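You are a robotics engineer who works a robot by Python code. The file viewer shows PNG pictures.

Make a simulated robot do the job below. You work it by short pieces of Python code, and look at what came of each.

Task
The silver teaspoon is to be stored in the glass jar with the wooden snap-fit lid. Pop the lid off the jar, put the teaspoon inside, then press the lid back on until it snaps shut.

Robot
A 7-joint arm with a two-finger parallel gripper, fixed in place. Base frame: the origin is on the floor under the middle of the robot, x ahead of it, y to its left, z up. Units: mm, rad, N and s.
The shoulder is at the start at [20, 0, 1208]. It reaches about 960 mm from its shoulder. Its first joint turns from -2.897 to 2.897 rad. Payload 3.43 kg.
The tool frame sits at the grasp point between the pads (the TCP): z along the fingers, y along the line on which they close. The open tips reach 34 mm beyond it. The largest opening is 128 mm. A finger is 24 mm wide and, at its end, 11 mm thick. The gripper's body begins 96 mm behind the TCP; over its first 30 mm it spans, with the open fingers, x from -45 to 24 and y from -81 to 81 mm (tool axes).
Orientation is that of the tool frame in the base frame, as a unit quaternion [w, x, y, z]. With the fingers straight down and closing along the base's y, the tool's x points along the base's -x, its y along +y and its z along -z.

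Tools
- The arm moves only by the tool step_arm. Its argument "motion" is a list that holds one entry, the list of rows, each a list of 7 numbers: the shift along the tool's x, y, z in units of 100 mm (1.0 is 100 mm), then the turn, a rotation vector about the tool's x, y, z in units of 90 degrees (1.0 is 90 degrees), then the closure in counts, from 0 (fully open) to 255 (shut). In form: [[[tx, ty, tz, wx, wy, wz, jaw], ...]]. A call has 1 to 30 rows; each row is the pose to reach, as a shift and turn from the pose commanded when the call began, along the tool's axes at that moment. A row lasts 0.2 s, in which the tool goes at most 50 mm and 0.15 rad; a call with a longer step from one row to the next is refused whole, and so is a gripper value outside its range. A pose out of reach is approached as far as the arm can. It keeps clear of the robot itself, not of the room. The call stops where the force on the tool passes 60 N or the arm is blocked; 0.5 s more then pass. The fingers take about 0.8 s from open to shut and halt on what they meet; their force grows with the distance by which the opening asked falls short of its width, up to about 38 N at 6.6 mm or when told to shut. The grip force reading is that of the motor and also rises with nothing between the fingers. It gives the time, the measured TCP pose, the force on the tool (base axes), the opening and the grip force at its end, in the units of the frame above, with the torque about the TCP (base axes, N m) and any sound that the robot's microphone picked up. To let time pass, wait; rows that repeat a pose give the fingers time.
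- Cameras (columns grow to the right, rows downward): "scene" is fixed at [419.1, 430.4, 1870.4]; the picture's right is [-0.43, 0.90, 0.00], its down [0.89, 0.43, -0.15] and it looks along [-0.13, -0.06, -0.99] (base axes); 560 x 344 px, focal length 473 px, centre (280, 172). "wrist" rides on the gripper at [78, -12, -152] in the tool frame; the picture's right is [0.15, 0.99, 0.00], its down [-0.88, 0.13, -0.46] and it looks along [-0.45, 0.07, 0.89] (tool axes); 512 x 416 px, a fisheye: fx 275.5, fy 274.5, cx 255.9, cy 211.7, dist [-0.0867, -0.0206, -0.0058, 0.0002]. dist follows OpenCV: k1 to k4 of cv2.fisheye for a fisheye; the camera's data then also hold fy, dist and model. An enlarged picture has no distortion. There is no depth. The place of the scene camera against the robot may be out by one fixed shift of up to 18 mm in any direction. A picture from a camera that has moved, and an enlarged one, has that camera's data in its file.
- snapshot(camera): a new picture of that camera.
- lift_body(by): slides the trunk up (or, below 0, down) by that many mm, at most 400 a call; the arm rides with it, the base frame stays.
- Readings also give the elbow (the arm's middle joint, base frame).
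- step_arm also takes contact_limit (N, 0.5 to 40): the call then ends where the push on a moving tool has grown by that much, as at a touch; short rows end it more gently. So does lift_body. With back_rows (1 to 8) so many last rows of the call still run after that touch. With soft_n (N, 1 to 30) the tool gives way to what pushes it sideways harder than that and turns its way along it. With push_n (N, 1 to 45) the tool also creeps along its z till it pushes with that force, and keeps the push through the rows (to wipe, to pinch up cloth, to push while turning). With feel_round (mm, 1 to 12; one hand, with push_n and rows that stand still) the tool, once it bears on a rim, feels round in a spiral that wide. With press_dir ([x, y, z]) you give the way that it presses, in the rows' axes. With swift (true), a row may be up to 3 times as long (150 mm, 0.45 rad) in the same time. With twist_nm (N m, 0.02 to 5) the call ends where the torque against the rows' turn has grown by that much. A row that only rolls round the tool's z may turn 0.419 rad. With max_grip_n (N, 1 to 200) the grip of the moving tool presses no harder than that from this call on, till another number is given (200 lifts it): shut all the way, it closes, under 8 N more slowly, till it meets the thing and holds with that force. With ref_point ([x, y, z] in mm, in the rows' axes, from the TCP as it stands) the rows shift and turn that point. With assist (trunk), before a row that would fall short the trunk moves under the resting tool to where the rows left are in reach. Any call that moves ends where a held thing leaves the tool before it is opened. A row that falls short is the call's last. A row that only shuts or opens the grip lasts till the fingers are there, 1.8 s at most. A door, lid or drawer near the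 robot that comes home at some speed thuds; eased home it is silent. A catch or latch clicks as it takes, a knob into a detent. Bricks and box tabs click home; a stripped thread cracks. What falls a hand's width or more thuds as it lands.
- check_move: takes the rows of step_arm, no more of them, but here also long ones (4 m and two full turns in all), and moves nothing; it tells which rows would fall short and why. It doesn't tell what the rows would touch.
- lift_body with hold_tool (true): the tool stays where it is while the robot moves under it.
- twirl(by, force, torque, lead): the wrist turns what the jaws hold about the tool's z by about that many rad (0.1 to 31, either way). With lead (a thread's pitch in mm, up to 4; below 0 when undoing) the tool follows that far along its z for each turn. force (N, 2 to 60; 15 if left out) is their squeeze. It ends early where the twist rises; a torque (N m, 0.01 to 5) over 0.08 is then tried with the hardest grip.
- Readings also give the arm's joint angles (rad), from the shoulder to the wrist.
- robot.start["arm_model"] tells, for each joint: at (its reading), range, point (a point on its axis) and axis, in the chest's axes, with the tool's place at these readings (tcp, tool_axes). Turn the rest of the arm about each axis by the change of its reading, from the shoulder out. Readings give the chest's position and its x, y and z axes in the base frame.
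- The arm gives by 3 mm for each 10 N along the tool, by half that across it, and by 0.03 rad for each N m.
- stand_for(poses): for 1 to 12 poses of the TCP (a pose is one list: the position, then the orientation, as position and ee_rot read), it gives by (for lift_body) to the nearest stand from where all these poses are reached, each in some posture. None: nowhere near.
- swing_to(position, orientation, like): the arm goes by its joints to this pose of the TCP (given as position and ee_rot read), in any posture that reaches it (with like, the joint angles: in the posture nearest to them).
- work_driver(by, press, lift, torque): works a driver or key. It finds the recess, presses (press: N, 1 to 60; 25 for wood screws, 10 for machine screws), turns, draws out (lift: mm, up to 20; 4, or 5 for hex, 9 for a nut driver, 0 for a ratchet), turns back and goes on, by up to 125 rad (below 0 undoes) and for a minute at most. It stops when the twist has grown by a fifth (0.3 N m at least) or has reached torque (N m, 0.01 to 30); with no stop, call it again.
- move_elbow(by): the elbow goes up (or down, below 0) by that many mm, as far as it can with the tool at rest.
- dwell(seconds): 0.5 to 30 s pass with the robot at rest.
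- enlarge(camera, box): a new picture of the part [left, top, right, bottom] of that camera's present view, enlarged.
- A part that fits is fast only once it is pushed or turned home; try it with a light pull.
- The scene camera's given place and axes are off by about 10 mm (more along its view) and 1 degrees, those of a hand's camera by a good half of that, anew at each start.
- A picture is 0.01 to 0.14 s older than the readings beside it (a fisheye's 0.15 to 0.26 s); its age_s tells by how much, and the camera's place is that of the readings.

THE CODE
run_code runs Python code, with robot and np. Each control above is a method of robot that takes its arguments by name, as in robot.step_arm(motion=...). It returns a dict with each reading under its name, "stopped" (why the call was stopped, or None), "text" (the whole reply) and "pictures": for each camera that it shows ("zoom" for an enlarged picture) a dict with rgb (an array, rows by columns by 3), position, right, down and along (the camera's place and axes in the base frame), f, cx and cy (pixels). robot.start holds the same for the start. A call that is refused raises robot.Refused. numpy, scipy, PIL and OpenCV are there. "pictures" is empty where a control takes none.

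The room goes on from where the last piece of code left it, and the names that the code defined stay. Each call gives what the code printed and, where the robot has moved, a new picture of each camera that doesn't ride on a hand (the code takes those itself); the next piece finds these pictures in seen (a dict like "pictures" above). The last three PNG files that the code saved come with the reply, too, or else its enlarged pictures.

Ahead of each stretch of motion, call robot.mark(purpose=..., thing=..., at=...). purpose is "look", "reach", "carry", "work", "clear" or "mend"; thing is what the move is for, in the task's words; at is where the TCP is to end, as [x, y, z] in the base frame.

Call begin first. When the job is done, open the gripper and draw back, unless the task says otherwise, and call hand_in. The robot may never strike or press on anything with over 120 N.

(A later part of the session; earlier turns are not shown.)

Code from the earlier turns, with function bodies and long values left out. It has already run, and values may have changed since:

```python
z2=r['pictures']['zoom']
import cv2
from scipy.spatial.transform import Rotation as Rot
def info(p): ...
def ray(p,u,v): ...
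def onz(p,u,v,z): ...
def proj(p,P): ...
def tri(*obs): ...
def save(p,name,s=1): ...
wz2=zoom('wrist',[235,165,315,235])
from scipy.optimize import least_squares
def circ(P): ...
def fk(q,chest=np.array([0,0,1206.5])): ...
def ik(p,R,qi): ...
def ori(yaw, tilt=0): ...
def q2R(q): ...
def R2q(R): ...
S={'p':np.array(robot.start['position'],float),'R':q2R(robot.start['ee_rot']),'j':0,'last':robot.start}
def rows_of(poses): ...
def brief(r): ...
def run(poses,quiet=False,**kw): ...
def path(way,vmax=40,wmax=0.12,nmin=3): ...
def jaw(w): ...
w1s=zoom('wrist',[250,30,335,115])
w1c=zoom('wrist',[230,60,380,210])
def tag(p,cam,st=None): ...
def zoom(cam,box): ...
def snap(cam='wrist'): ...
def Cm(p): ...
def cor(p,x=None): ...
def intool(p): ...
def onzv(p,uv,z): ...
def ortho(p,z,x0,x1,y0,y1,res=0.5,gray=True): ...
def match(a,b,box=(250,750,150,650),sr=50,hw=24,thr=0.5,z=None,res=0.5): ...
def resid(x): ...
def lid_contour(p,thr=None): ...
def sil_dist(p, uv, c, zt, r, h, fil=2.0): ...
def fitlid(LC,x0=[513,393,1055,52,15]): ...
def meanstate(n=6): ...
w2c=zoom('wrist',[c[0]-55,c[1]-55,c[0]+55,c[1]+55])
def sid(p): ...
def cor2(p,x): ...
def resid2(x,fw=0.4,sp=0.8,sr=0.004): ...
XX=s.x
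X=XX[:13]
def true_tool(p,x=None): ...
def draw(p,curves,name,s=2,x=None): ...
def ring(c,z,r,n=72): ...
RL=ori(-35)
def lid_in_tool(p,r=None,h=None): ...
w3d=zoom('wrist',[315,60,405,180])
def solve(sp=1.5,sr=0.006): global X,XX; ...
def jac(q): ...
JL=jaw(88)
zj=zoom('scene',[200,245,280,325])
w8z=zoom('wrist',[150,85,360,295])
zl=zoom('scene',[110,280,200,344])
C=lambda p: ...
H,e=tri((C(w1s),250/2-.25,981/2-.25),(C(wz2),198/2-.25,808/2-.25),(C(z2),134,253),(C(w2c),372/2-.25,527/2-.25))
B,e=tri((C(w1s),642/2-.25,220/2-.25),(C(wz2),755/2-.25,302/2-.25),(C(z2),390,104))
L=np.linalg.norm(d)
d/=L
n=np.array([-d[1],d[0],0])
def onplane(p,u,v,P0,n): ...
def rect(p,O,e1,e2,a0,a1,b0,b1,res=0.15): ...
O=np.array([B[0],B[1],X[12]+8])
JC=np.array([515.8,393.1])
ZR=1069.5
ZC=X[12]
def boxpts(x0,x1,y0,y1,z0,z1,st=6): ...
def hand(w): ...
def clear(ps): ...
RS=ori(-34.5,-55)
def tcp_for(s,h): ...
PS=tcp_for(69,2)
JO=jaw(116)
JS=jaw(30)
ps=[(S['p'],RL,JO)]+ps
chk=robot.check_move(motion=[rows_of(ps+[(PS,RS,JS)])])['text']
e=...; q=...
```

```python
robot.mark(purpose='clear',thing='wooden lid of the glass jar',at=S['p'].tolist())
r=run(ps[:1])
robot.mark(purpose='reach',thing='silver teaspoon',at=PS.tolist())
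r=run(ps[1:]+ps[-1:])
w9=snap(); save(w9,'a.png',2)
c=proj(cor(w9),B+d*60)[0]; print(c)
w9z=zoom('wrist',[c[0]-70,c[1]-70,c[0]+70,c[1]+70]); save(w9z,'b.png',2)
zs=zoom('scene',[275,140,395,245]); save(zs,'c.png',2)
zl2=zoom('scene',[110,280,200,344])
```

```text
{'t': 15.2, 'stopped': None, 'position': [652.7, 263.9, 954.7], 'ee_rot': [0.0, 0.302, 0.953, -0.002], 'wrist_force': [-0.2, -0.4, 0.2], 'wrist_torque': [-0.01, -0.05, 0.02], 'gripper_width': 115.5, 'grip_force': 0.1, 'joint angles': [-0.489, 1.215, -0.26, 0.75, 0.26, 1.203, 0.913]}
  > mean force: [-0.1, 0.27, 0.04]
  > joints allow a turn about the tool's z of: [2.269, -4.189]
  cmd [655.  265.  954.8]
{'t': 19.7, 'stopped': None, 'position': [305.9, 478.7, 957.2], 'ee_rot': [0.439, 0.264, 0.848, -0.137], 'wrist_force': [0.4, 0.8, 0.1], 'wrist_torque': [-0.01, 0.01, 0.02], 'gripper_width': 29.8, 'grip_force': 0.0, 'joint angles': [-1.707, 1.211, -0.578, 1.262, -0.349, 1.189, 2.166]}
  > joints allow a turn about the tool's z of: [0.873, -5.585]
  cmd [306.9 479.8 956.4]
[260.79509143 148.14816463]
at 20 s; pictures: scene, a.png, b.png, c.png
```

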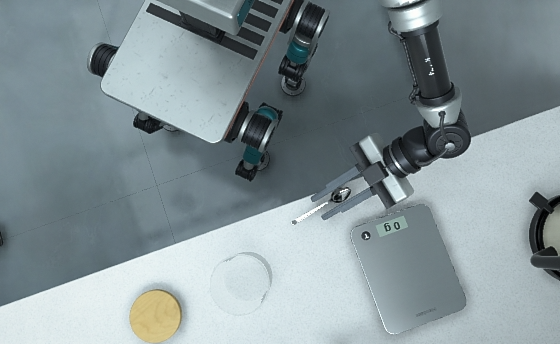

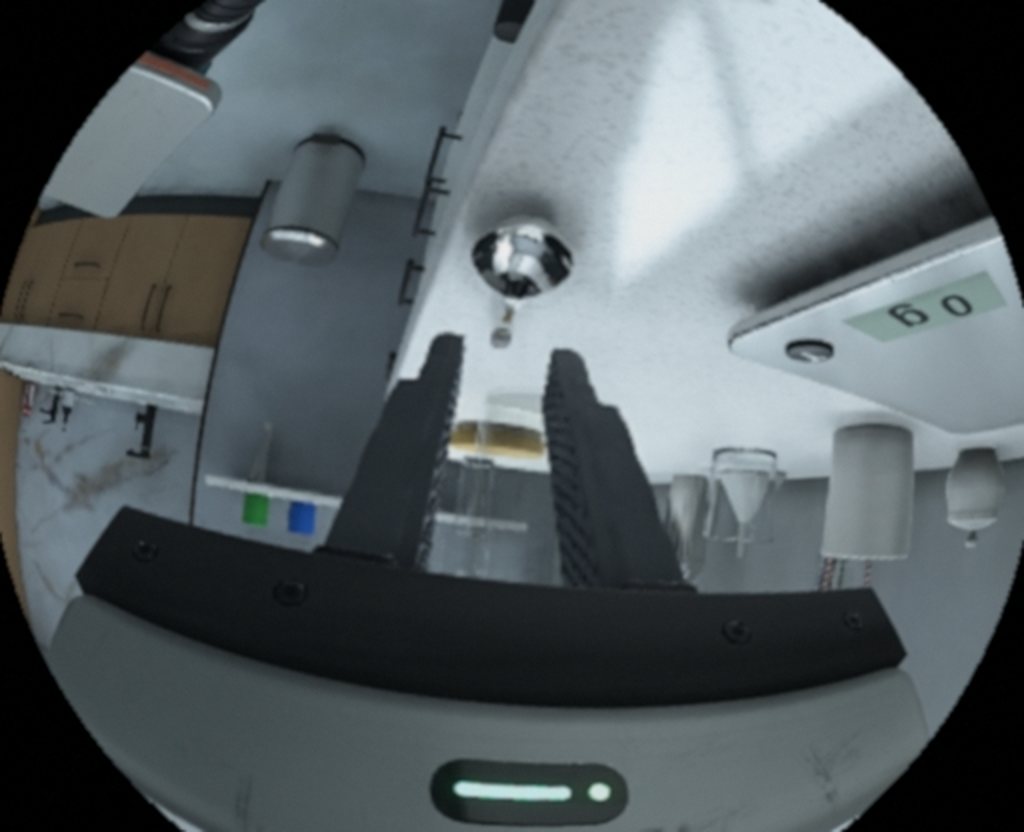

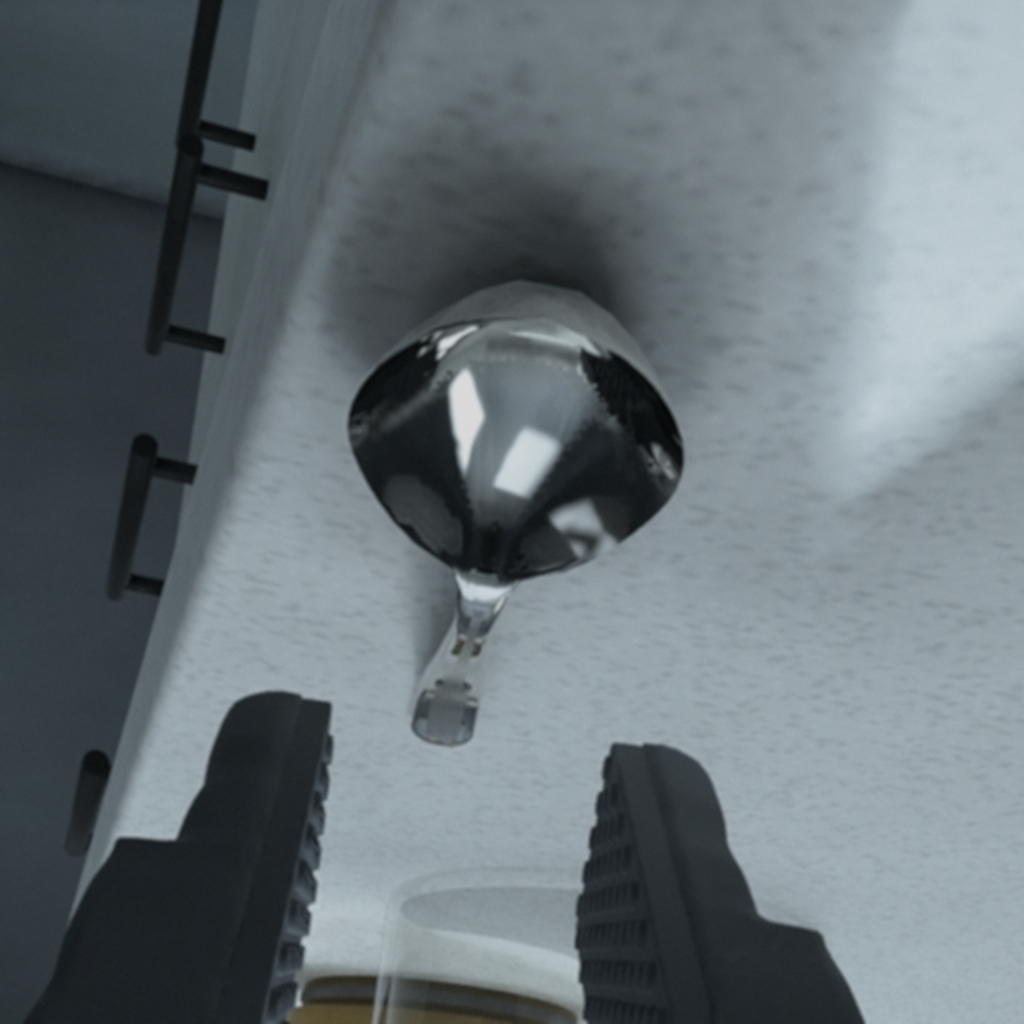

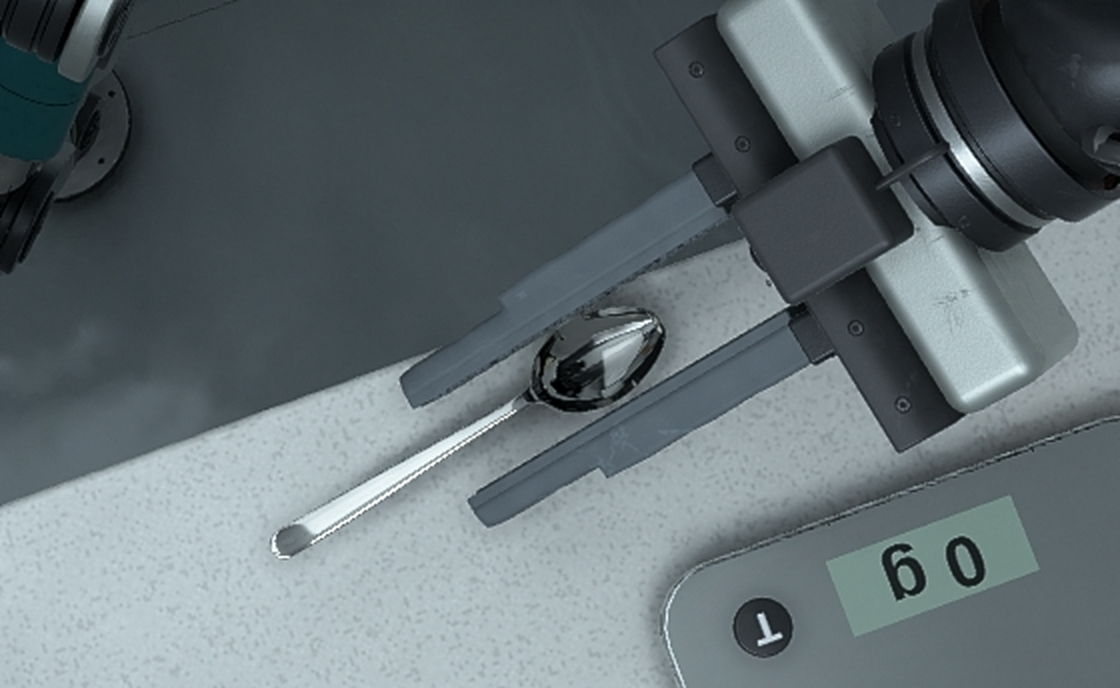

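```python
w9c=zoom('wrist',[235,20,375,160])
def match2(A,Bc,box,sr=30,hw=20,thr=0.45,res=0.5,tol=4):
    z=ZC; out=[]
    (ia,ma),(ib,mb)=ortho(A,z,*box,res),ortho(Bc,z,*box,res)
    hp=lambda i: np.clip(cv2.GaussianBlur(i,(0,0),1.0)-cv2.GaussianBlur(i,(0,0),4),-8,8)
    ha,hb=hp(ia),hp(ib)
    ca,_=ortho(A,z,*box,res,gray=False); wood=(ca[...,0].astype(int)-ca[...,2])>5
    for i in range(hw+sr,ia.shape[0]-hw-sr,hw):
        for j in range(hw+sr,ia.shape[1]-hw-sr,hw):
            sl=np.s_[i-hw:i+hw+1,j-hw:j+hw+1]
            if not ma[sl].all() or not mb[i,j] or wood[sl].any(): continue
            t=ha[sl]
            if (np.abs(t)>=8).mean()>0.03 or ia[sl].min()<80: continue
            m=cv2.matchTemplate(hb[i-hw-sr:i+hw+sr+1,j-hw-sr:j+hw+sr+1],t,cv2.TM_CCOEFF_NORMED)
            k,l=np.unravel_index(m.argmax(),m.shape)
            if m[k,l]<thr or min(k,l)==0 or max(k,l)==2*sr: continue
            dk=0.5*(m[k-1,l]-m[k+1,l])/(m[k-1,l]-2*m[k,l]+m[k+1,l]); dl=0.5*(m[k,l-1]-m[k,l+1])/(m[k,l-1]-2*m[k,l]+m[k,l+1])
            P=np.array([box[0]+i*res,box[2]+j*res,z]); D=np.array([k+dk-sr,l+dl-sr,0])*res
            out.append(np.r_[proj(A,P)[0],P+D,D[:2]])
    out=np.array(out).reshape(-1,7)
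    if len(out): out=out[np.linalg.norm(out[:,5:]-np.median(out[:,5:],0),axis=1)<tol]
    return out
def camat(p,tp,tR):
    m=cor(intool(p)); q=dict(m); q['position']=tp+tR@m['position']; q['right'],q['down'],q['along']=(tR@Cm(m)).T; return q
def locate(pics,refs,box,it=2):
    tp,tR=pics[0]['tp'].copy(),pics[0]['tR']; tp0,tR0=tp.copy(),tR; y=np.zeros(6)
    for _ in range(it):
        obs=[(p,match2(camat(p,tp,tR),C(rf),box)) for p in pics for rf in refs]; obs=[(p,o) for p,o in obs if len(o)>2]
        def f(y):
            a,b=tp0+y[:3],Rot.from_rotvec(y[3:]).as_matrix()@tR0
            return np.concatenate([y[:3]/5,y[3:]/0.015]+[(onzv(camat(p,a,b),o[:,:2],ZC)-o[:,2:5])[:,:2].ravel()/0.2 for p,o in obs])
        s=least_squares(f,y,x_scale=[1,1,1,.003,.003,.003],loss='cauchy'); y=s.x; tp,tR=tp0+y[:3],Rot.from_rotvec(y[3:]).as_matrix()@tR0
    print('located',[len(o) for p,o in obs],'offset',y.round(4),'med res',round(np.median(np.abs(s.fun))*0.2,3),'tp',tp.round(1))
    return tp,tR
tp9,tR9=locate([w9z,w9c],[w1s,z2,wz2],(190,420,420,600))
cn=tp9+tR9@[12,0,34]; print('corner s,lat,h',(cn-B)@d,(cn-B)@n,cn[2]-ZC, 'yaw err',np.degrees(tR9[:,1]@d),'roll',np.degrees(tR9[2,1]))
c9=camat(w9z,tp9,tR9)
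print(proj(c9,[B,H])*2)
print(proj(C(zs),[tp9+tR9@[-12,-14.9,34],tp9+tR9@[-12,14.9,34]])*2)
print(proj(c9,[tp9+tR9@[12,-14.9,34],tp9+tR9@[12,14.9,34]])*2)
# jar floor height from the low view
for u,v in [(500,868),(500,887),(520,932)]:
    o,dd=ray(c9,u/2,v/2); a=dd[:2]@dd[:2]; b=dd[:2]@(o[:2]-JC); cc=((o[:2]-JC)**2).sum()-48.5**2; t=(-b+np.array([-1,1])*np.sqrt(b*b-a*cc))/a; print(o[2]+t*dd[2]-ZC)
w9j=zoom('wrist',[220,185,280,245]); save(w9j,'a.png',2)
```

```text
located [24, 23, 23, 32, 31, 24] offset [-0.1252  3.1332 -4.2808 -0.0027 -0.004   0.0007] med res 0.031 tp [305.8 481.8 952.9]
corner s,lat,h 66.94219130793415 1.0162503151718487 20.507235073960715 yaw err 0.022171249191996215 roll -0.028916896280717672
[[554.18062841 309.08621678]
 [439.89989597 742.33639722]]
[[421.0680258  405.76530359]
 [472.20153342 491.78080303]]
[[336.42042059 700.76017025]
 [607.50088575 738.809265  ]]
[  1.50649295 -15.93077217]
[  5.48343131 -11.15841571]
[14.70337423 -0.9223362 ]
at 20 s; pictures: a.png
```

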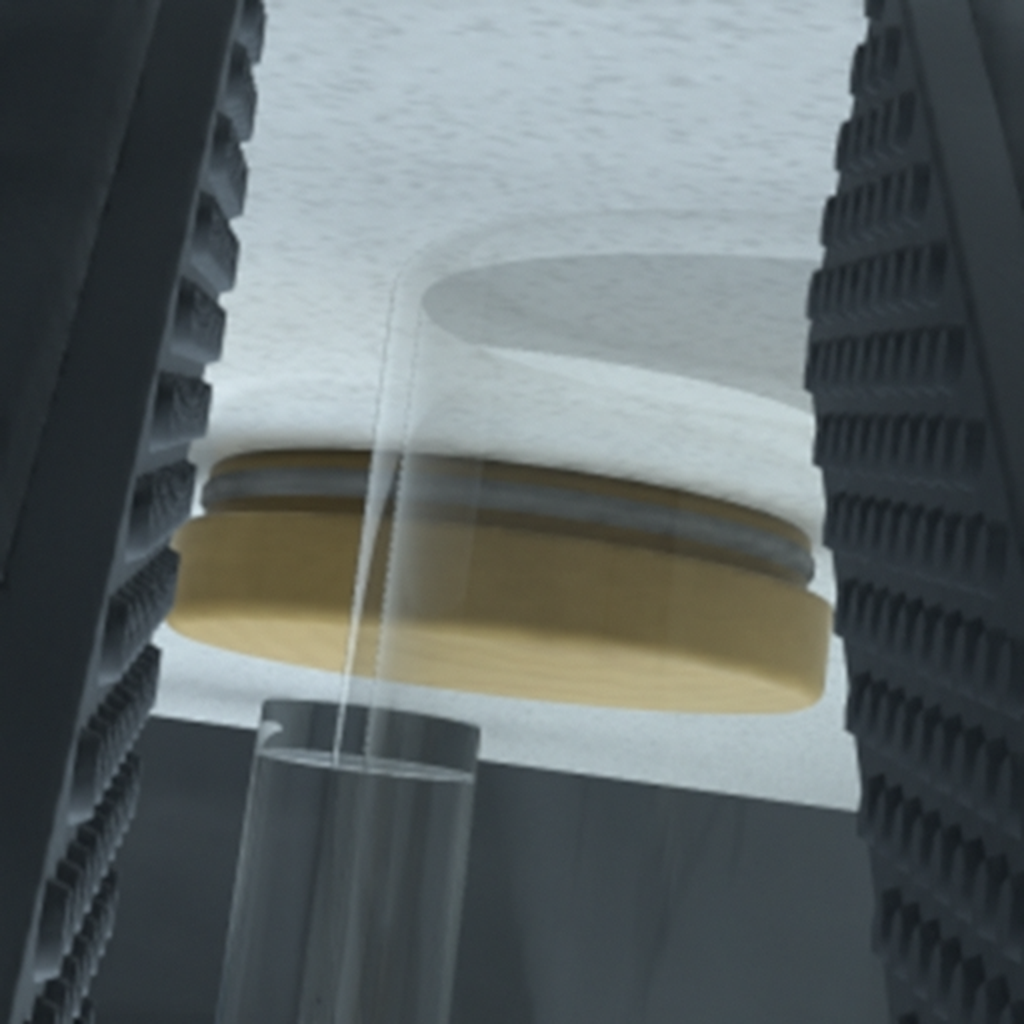

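```python
PSg=S['p']+2*d-1*n+[0,0,-17.5]
robot.mark(purpose='reach',thing='silver teaspoon',at=PSg.tolist())
r=run(path([(PSg,RS,jaw(18))],vmax=5),contact_limit=4)
w10z=zoom('wrist',[190,90,330,230]); w10c=zoom('wrist',[235,40,375,180]); save(w10z,'a.png',2)
tp,tR=locate([w10z,w10c],[w1s,z2,wz2],(190,420,420,600))
cn=tp+tR@[12,0,34]; print('corner s,lat,h',(cn-B)@d,(cn-B)@n,cn[2]-ZC, 'yaw err',np.degrees(tR[:,1]@d),'roll',np.degrees(tR[2,1]))
zs=zoom('scene',[280,165,370,235]); save(zs,'c.png',2)
```

```text
{'t': 21.3, 'stopped': None, 'position': [306.9, 477.0, 940.1], 'ee_rot': [0.44, 0.263, 0.848, -0.137], 'wrist_force': [0.6, -0.6, -0.2], 'wrist_torque': [-0.04, 0.0, 0.02], 'gripper_width': 17.9, 'grip_force': 0.1, 'joint angles': [-1.698, 1.244, -0.572, 1.25, -0.344, 1.173, 2.18]}
  > joints allow a turn about the tool's z of: [0.873, -5.585]
  cmd [308.  477.8 938.9]
located [12, 13, 11, 26, 28, 24] offset [ 0.7283  3.0036 -5.8954 -0.0006 -0.0012 -0.0029] med res 0.039 tp [307.6 480.  934.2]
corner s,lat,h 69.45997066931001 0.5205107987132732 1.7595373873658673 yaw err 0.11270930411922248 roll -0.04169240153067352
at 21 s; pictures: scene, a.png, c.png
```

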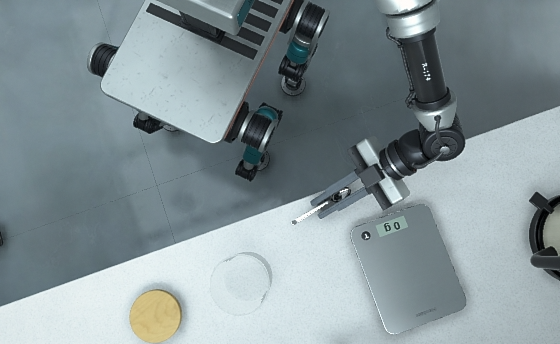

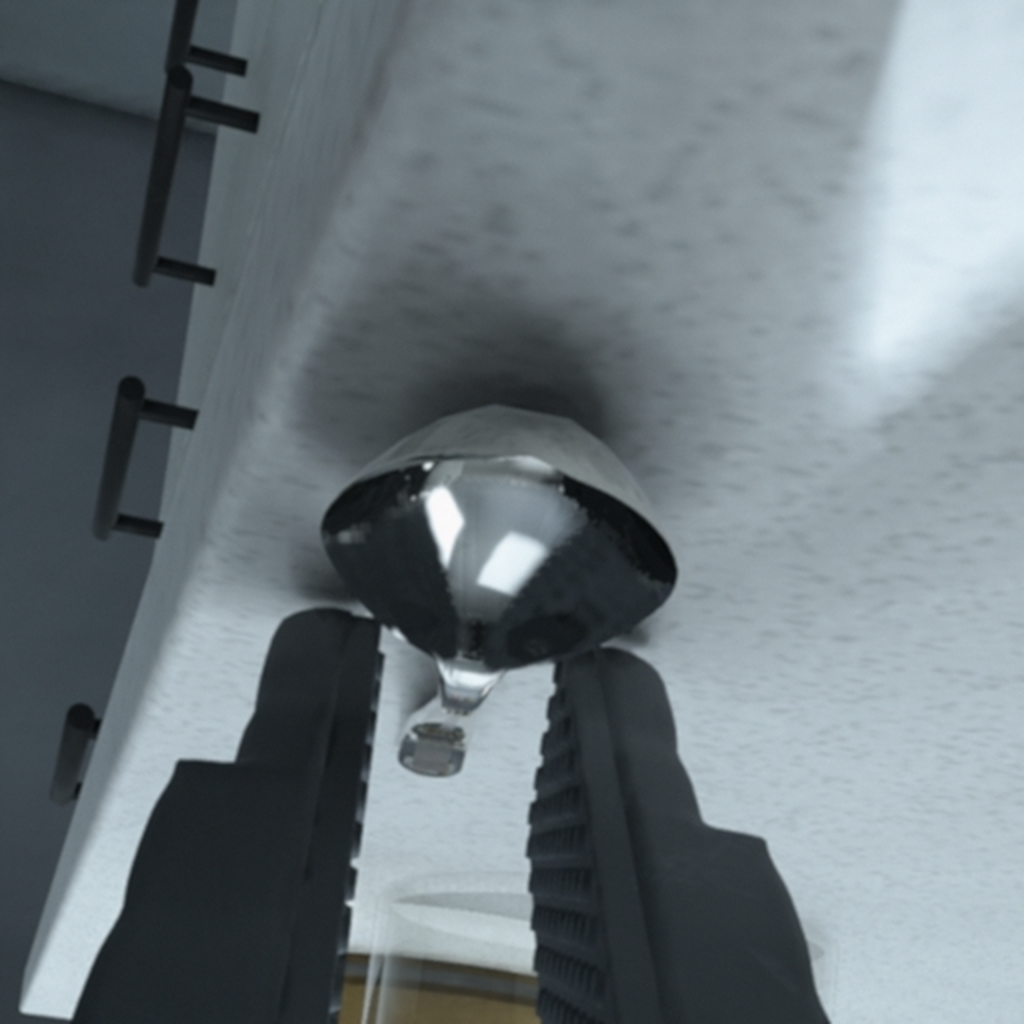

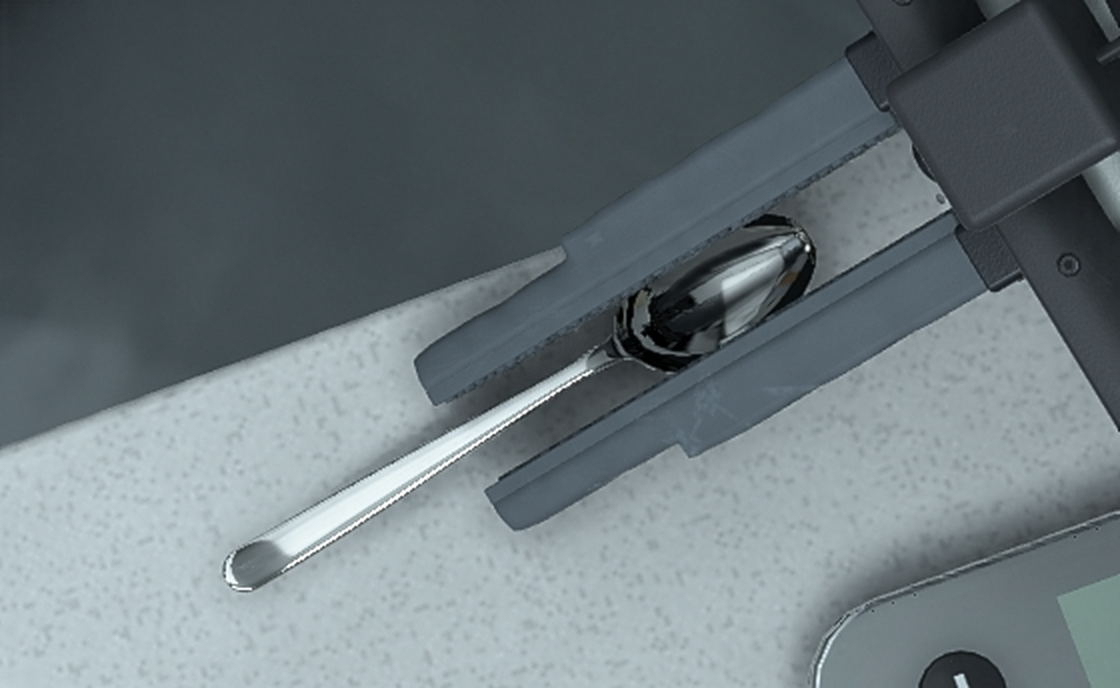

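```python
tp10,tR10=tp,tR
robot.mark(purpose='reach',thing='silver teaspoon',at=PSg.tolist())
r=run([(PSg,RS,255)],max_grip_n=22)
w11z=zoom('wrist',[190,90,330,230]); save(w11z,'a.png',2)
zs=zoom('scene',[280,165,370,235]); save(zs,'c.png',2)
```

```text
{'t': 22.0, 'stopped': None, 'position': [306.8, 476.9, 940.2], 'ee_rot': [0.44, 0.263, 0.848, -0.137], 'wrist_force': [0.5, 0.5, -0.1], 'wrist_torque': [0.04, 0.0, 0.02], 'gripper_width': 5.1, 'grip_force': 19.6, 'joint angles': [-1.698, 1.244, -0.572, 1.25, -0.344, 1.173, 2.18]}
  > mean force: [0.17, 0.2, 0.09]
  > joints allow a turn about the tool's z of: [0.873, -5.585]
  cmd [308.  477.8 938.9]
at 22 s; pictures: scene, a.png, c.png
```

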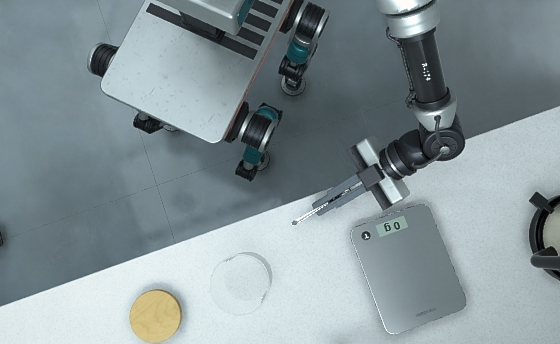

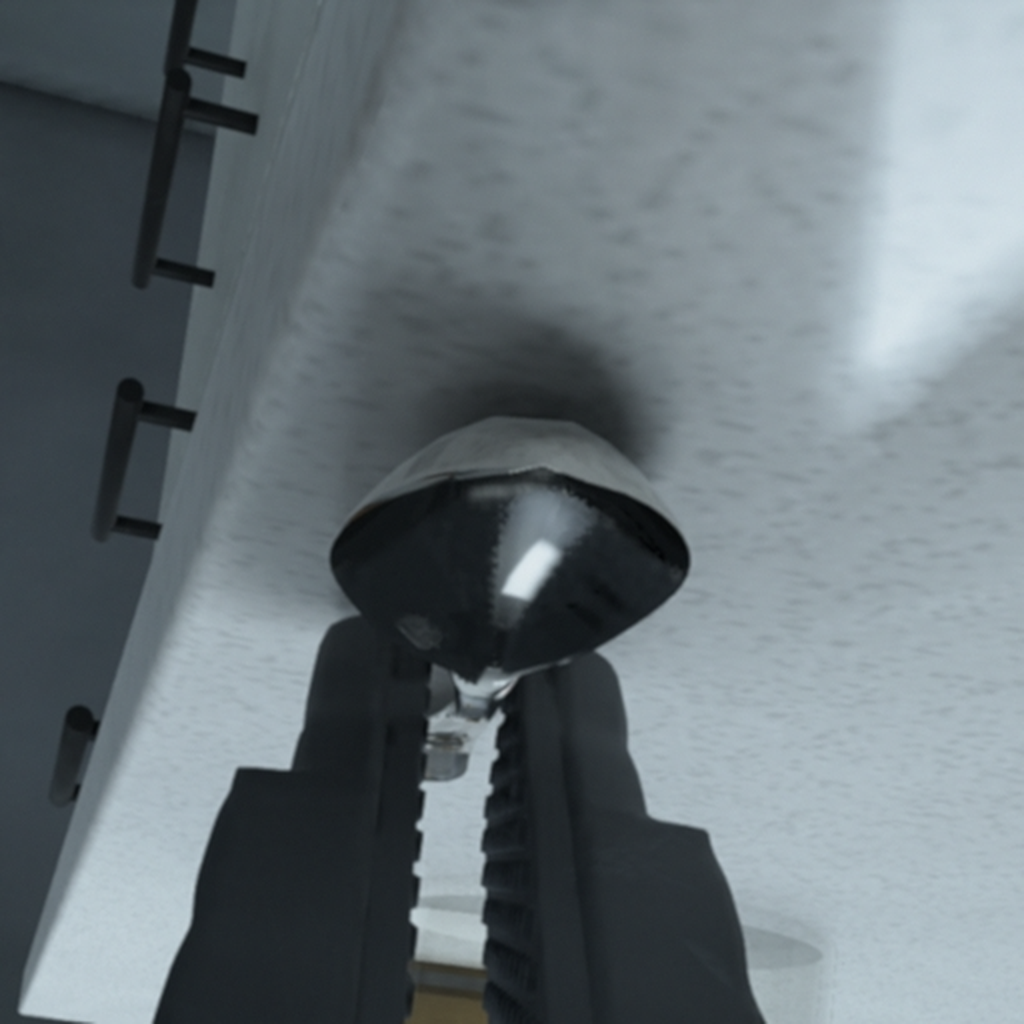

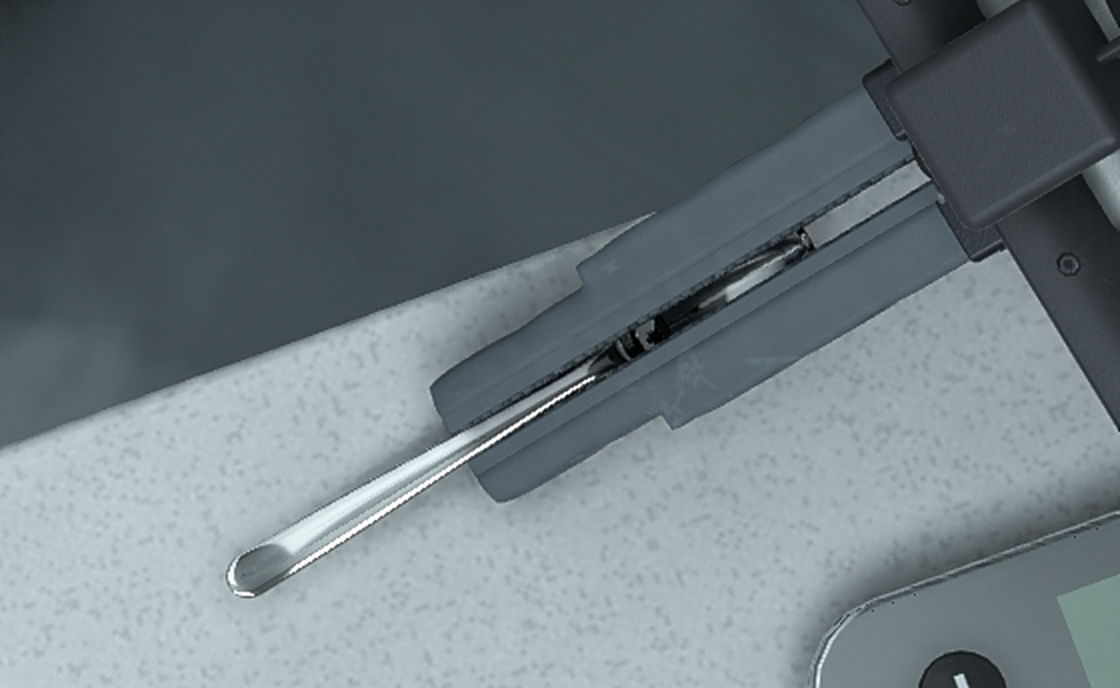

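```python
sp=[]
for s_,h_,w_ in [(0,10,2),(5,10,9),(12,10,13),(23,10,14.5),(35,11,12),(45,12,3),(10,3,3),(22,0,3),(35,3,3),(57,12,2),(72,10,3),(92,6.5,3.5),(105,5,4),(120,3.5,4.5),(135,2,4.5),(140,2,2)]:
    for sg in (-1,1): sp.append(np.array([B[0],B[1],ZC+h_])+d*s_+n*(w_*sg+0.5))
SP=(np.array(sp)-tp10)@tR10; print(SP[[0,-1]].round(1))
hand0=hand
def hand(w):
    h=hand0(w)
    if HOLD: h['spoon']=SP
    return h
HOLD=True
RI=ori(-35,4); W=SP@RI.T; u=W@d; print(u.min(),u.max(),W[:,2].min())
PI=np.r_[JC,0]-d*(u.min()+u.max())/2; PI[2]=ZC+6-W[:,2].min(); print(PI, clear([(PI,RI,jaw(14))]))
PA=np.r_[PI[:2]+[-1,0],ZR+22-W[:,2].min()]
ps=path([(PSg+[2,-1,40],RS,255),([370,452,1110],ori(-35,-34),255),([465,412,1195],ori(-35,-8),255),(PA,RI,255)],vmax=40,wmax=0.12)
print(len(ps),clear(ps),PA); print(robot.check_move(motion=[rows_of(ps+[(PI,RI,255)])])['text'])
assert min(v[0] for v in clear(ps).values())>15
robot.mark(purpose='carry',thing='silver teaspoon',at=PI.tolist())
r=run(ps+ps[-1:])
w12=snap(); save(w12,'a.png',2)
w12z=zoom('wrist',[165,60,345,240]); save(w12z,'b.png',2); w12c=zoom('wrist',[200,0,320,110]); w12d=zoom('wrist',[300,60,400,180])
tp,tR=locate([w12c,w12d],[w1c,w2c,w3d],(330,650,330,650))
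```

```text
[[ 45.2  -2.2 -27.6]
 [-28.7   2.1  91.6]]
-43.98081877455272 22.27413580611297 -93.38590994215018
[ 524.74004035  386.94608256 1002.47721164] {'fing': [np.float64(7.1), np.float64(64.6)], 'body': [np.float64(26.5), np.float64(192.0)], 'cam': [np.float64(71.5), np.float64(237.9)], 'spoon': [np.float64(13.9), np.float64(6.0)]}
15 {'fing': [np.float64(72.0), np.float64(12.7)], 'body': [np.float64(188.0), np.float64(69.2)], 'cam': [np.float64(252.9), np.float64(35.9)], 'spoon': [np.float64(19.0), np.float64(10.9)]} [ 523.74004035  386.94608256 1184.88590994]
every row is in reach
{'t': 25.4, 'stopped': None, 'position': [523.5, 384.3, 1184.9], 'ee_rot': [-0.033, 0.3, 0.953, 0.01], 'wrist_force': [0.1, 0.6, -0.8], 'wrist_torque': [0.0, 0.0, -0.02], 'gripper_width': 5.1, 'grip_force': 22.8, 'joint angles': [-0.747, 0.831, -0.286, 0.829, 0.272, 1.534, 1.143]}
  > joints allow a turn about the tool's z of: [1.92, -4.363]
  cmd [ 523.7  386.9 1184.9]
located [251, 224, 58, 150, 58, 206] offset [-0.6803  2.5454 -1.5376 -0.005  -0.0085  0.001 ] med res 0.017 tp [ 522.8  386.8 1183.4]
at 25 s; pictures: scene, a.png, b.png
```

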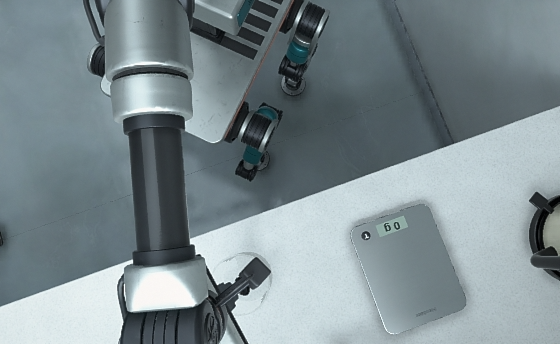

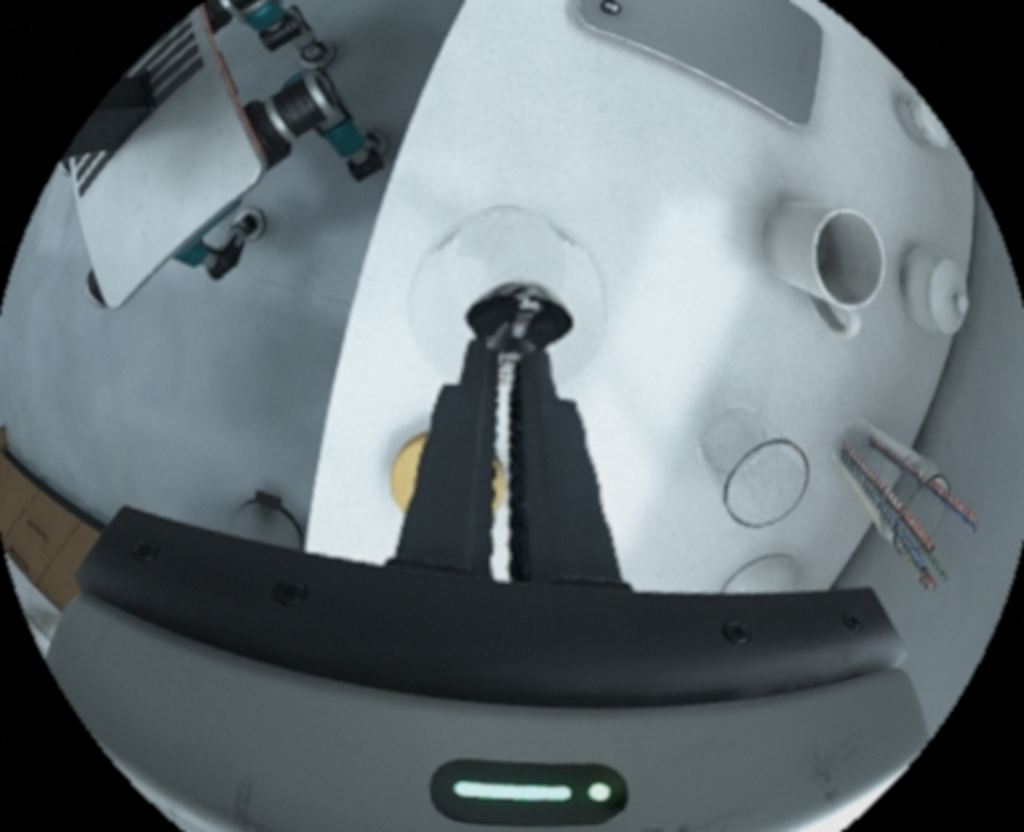

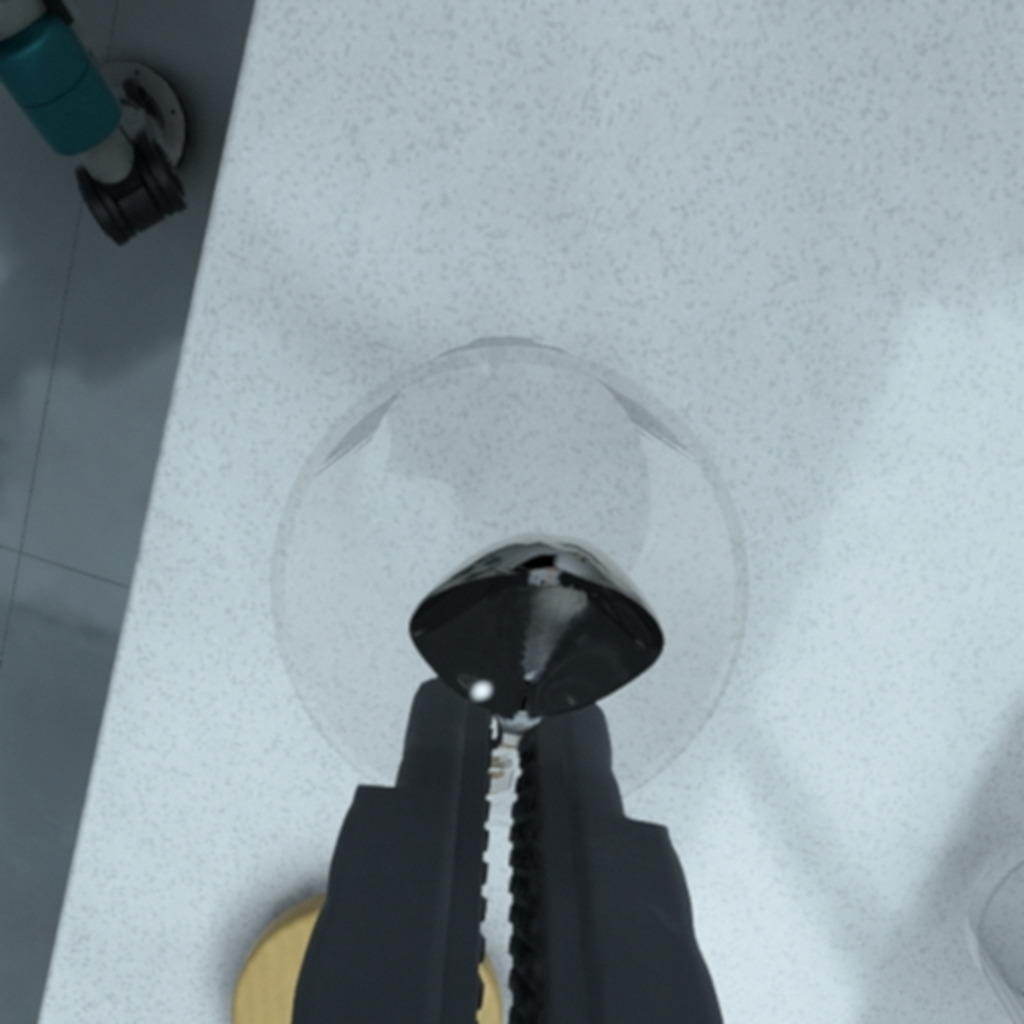

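```python
w12e=zoom('wrist',[190,90,330,230])
def draw2(c,curves,name,s=2):
    im=cv2.resize(c['rgb'],None,fx=s,fy=s,interpolation=cv2.INTER_CUBIC).copy()
    for P in curves:
        for u,v in proj(c,P):
            if abs(u)<5000 and abs(v)<5000: cv2.circle(im,(int((u+.5)*s),int((v+.5)*s)),2,(255,0,0),-1)
    save(im,name)
draw2(camat(w12e,tp,tR),[SP@tR.T+tp,ring(JC,ZR,47.1,40)],'a.png')
for dz in (0,):
    for off in (0,3): print(clear([(np.r_[tp[:2],1002]-d*off,tR,jaw(14))]))
zs=zoom('scene',[180,235,290,335]); draw2(C(zs),[SP@tR.T+tp],'b.png')
```

```text
{'fing': [np.float64(7.8), np.float64(64.3)], 'body': [np.float64(26.3), np.float64(192.1)], 'cam': [np.float64(70.5), np.float64(236.9)], 'spoon': [np.float64(12.0), np.float64(5.8)]}
{'fing': [np.float64(9.7), np.float64(64.3)], 'body': [np.float64(26.0), np.float64(192.1)], 'cam': [np.float64(70.5), np.float64(236.9)], 'spoon': [np.float64(9.0), np.float64(5.8)]}
at 25 s; pictures: a.png, b.png
```

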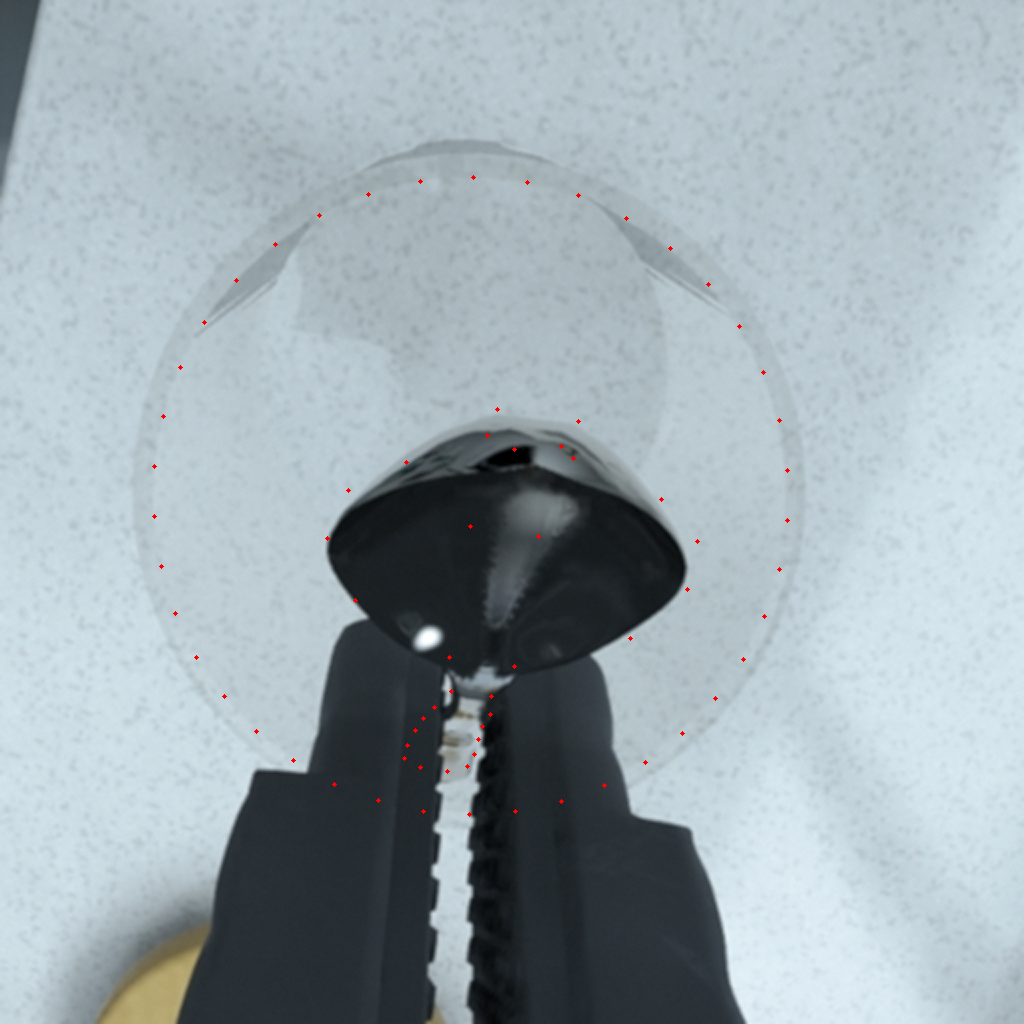

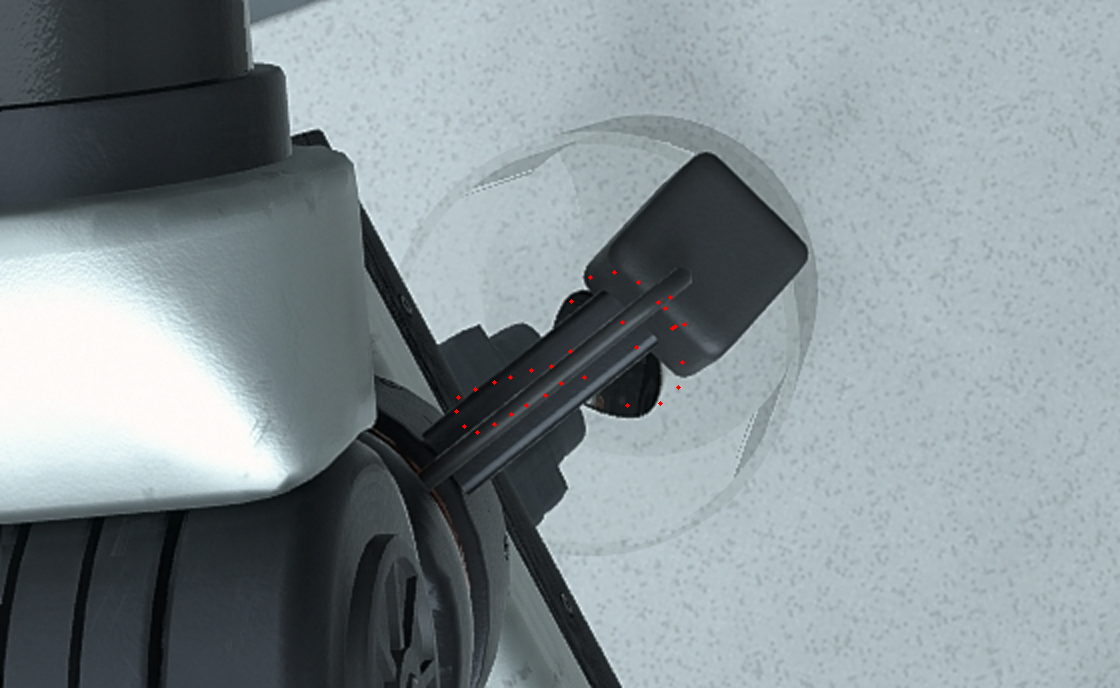

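```python
robot.mark(purpose='carry',thing='silver teaspoon',at=[521,387.5,1004])
r=run(path([([521,387.5,1018],RI,255)],vmax=24))
w13c=zoom('wrist',[200,0,320,110]); w13d=zoom('wrist',[350,40,460,170]); w13z=zoom('wrist',[130,30,390,290]); save(w13z,'a.png',2)
tp,tR=locate([w13c,w13d],[w1c,w2c,w3d],(330,650,330,650))
W=SP@tR.T+tp; gap=W[:,2].min()-ZC-5.7; print('gap',gap,clear([(tp,tR,jaw(14))]))
```

```text
{'t': 27.7, 'stopped': None, 'position': [519.5, 387.1, 1018.7], 'ee_rot': [-0.033, 0.3, 0.953, 0.009], 'wrist_force': [-0.3, 0.2, 0.6], 'wrist_torque': [-0.01, -0.01, -0.01], 'gripper_width': 5.1, 'grip_force': 21.7, 'joint angles': [-0.764, 0.937, -0.251, 1.114, 0.29, 1.148, 1.096]}
  > joints allow a turn about the tool's z of: [2.094, -4.538]
  cmd [ 521.   387.5 1018. ]
located [141, 142, 12, 207, 95, 180] offset [ 3.5473 -0.0398  0.1041 -0.0027 -0.0056 -0.0009] med res 0.043 tp [ 523.   387.1 1018.8]
gap 16.80156008345914 {'fing': [np.float64(8.7), np.float64(81.0)], 'body': [np.float64(42.9), np.float64(208.6)], 'cam': [np.float64(87.5), np.float64(253.9)], 'spoon': [np.float64(12.2), np.float64(22.5)]}
at 28 s; pictures: scene, a.png
```

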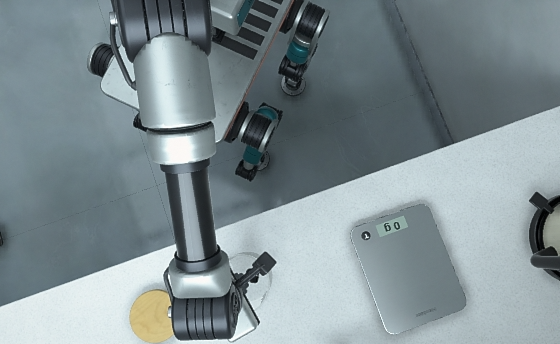

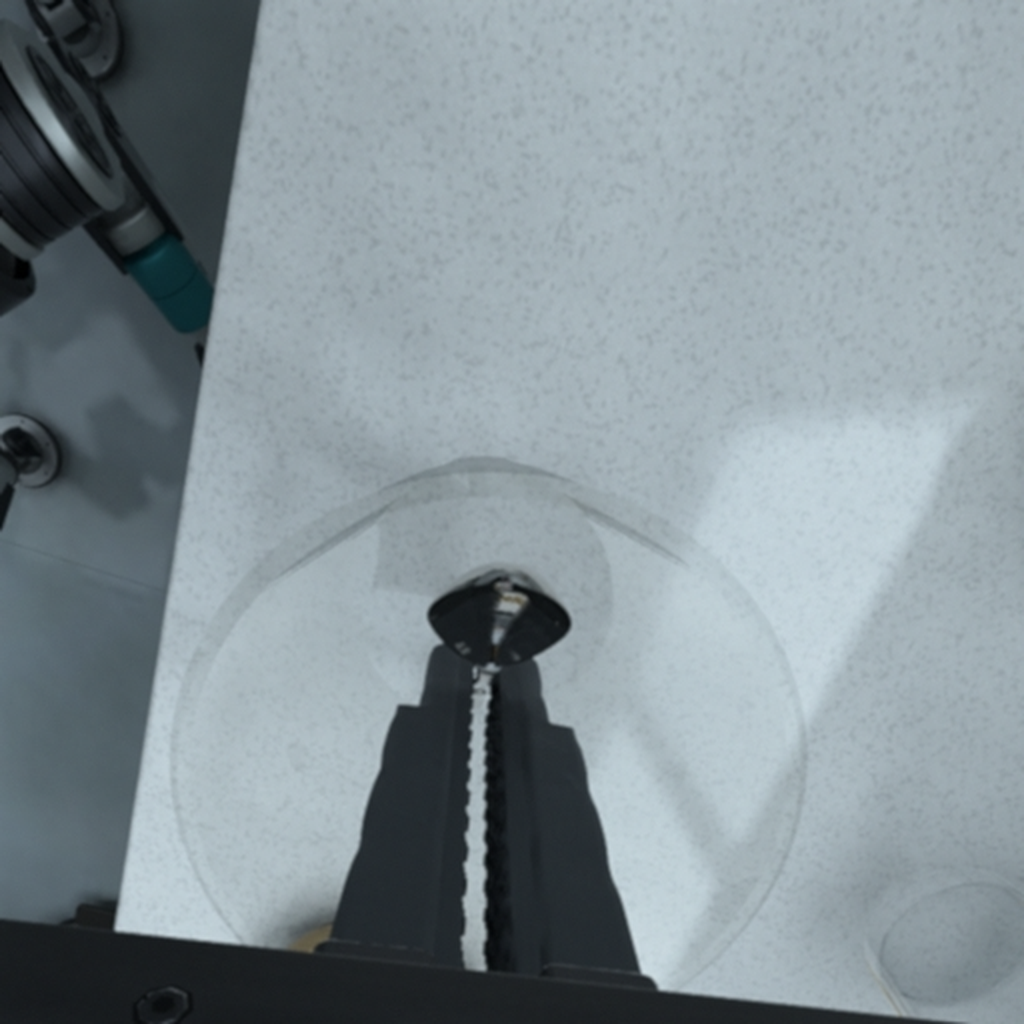

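```python
PD=S['p']-d*6+n*0.8+[0,0,-17]
robot.mark(purpose='carry',thing='silver teaspoon',at=PD.tolist())
p0=S['p'].copy()
r=run([(p0+(PD-p0)*k,RI,255) for k in (0.25,0.5,0.7,0.85,0.94,1)],contact_limit=2)
w14c=zoom('wrist',[200,0,320,110]); w14d=zoom('wrist',[350,40,460,170]); w14z=zoom('wrist',[190,90,330,230]); save(w14z,'a.png',2)
tp,tR=locate([w14c,w14d],[w1c,w2c,w3d],(330,650,330,650))
W=SP@tR.T+tp; gap=W[:,2].min()-ZC-5.7; print('gap',gap,clear([(tp,tR,jaw(16))]))
```

```text
{'t': 29.4, 'stopped': "stopped in row 6: the force on the tool changed by as much as was asked; the commanded pose now lies on the row's line, as far along as the tool got", 'position': [516.6, 390.6, 1003.5], 'ee_rot': [-0.032, 0.3, 0.953, 0.009], 'wrist_force': [-0.2, 0.1, 0.0], 'wrist_torque': [0.0, -0.02, 0.03], 'gripper_width': 5.1, 'grip_force': 22.1, 'joint angles': [-0.77, 0.955, -0.246, 1.124, 0.293, 1.119, 1.1]}
  > joints allow a turn about the tool's z of: [2.094, -4.712]
  > stopped in row 6: the force on the tool changed by as much as was asked; the commanded pose now lies on the row's line, as far along as the tool got
  cmd [ 516.6  390.6 1003.5]
located [118, 118, 9, 207, 98, 166] offset [ 3.0781  0.4178 -2.3105 -0.003  -0.0044 -0.0009] med res 0.038 tp [ 519.7  391.  1001.2]
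gap -0.7876654665335083 {'fing': [np.float64(10.3), np.float64(63.4)], 'body': [np.float64(25.1), np.float64(191.0)], 'cam': [np.float64(69.8), np.float64(236.2)], 'spoon': [np.float64(7.2), np.float64(4.9)]}
at 29 s; pictures: scene, a.png
```

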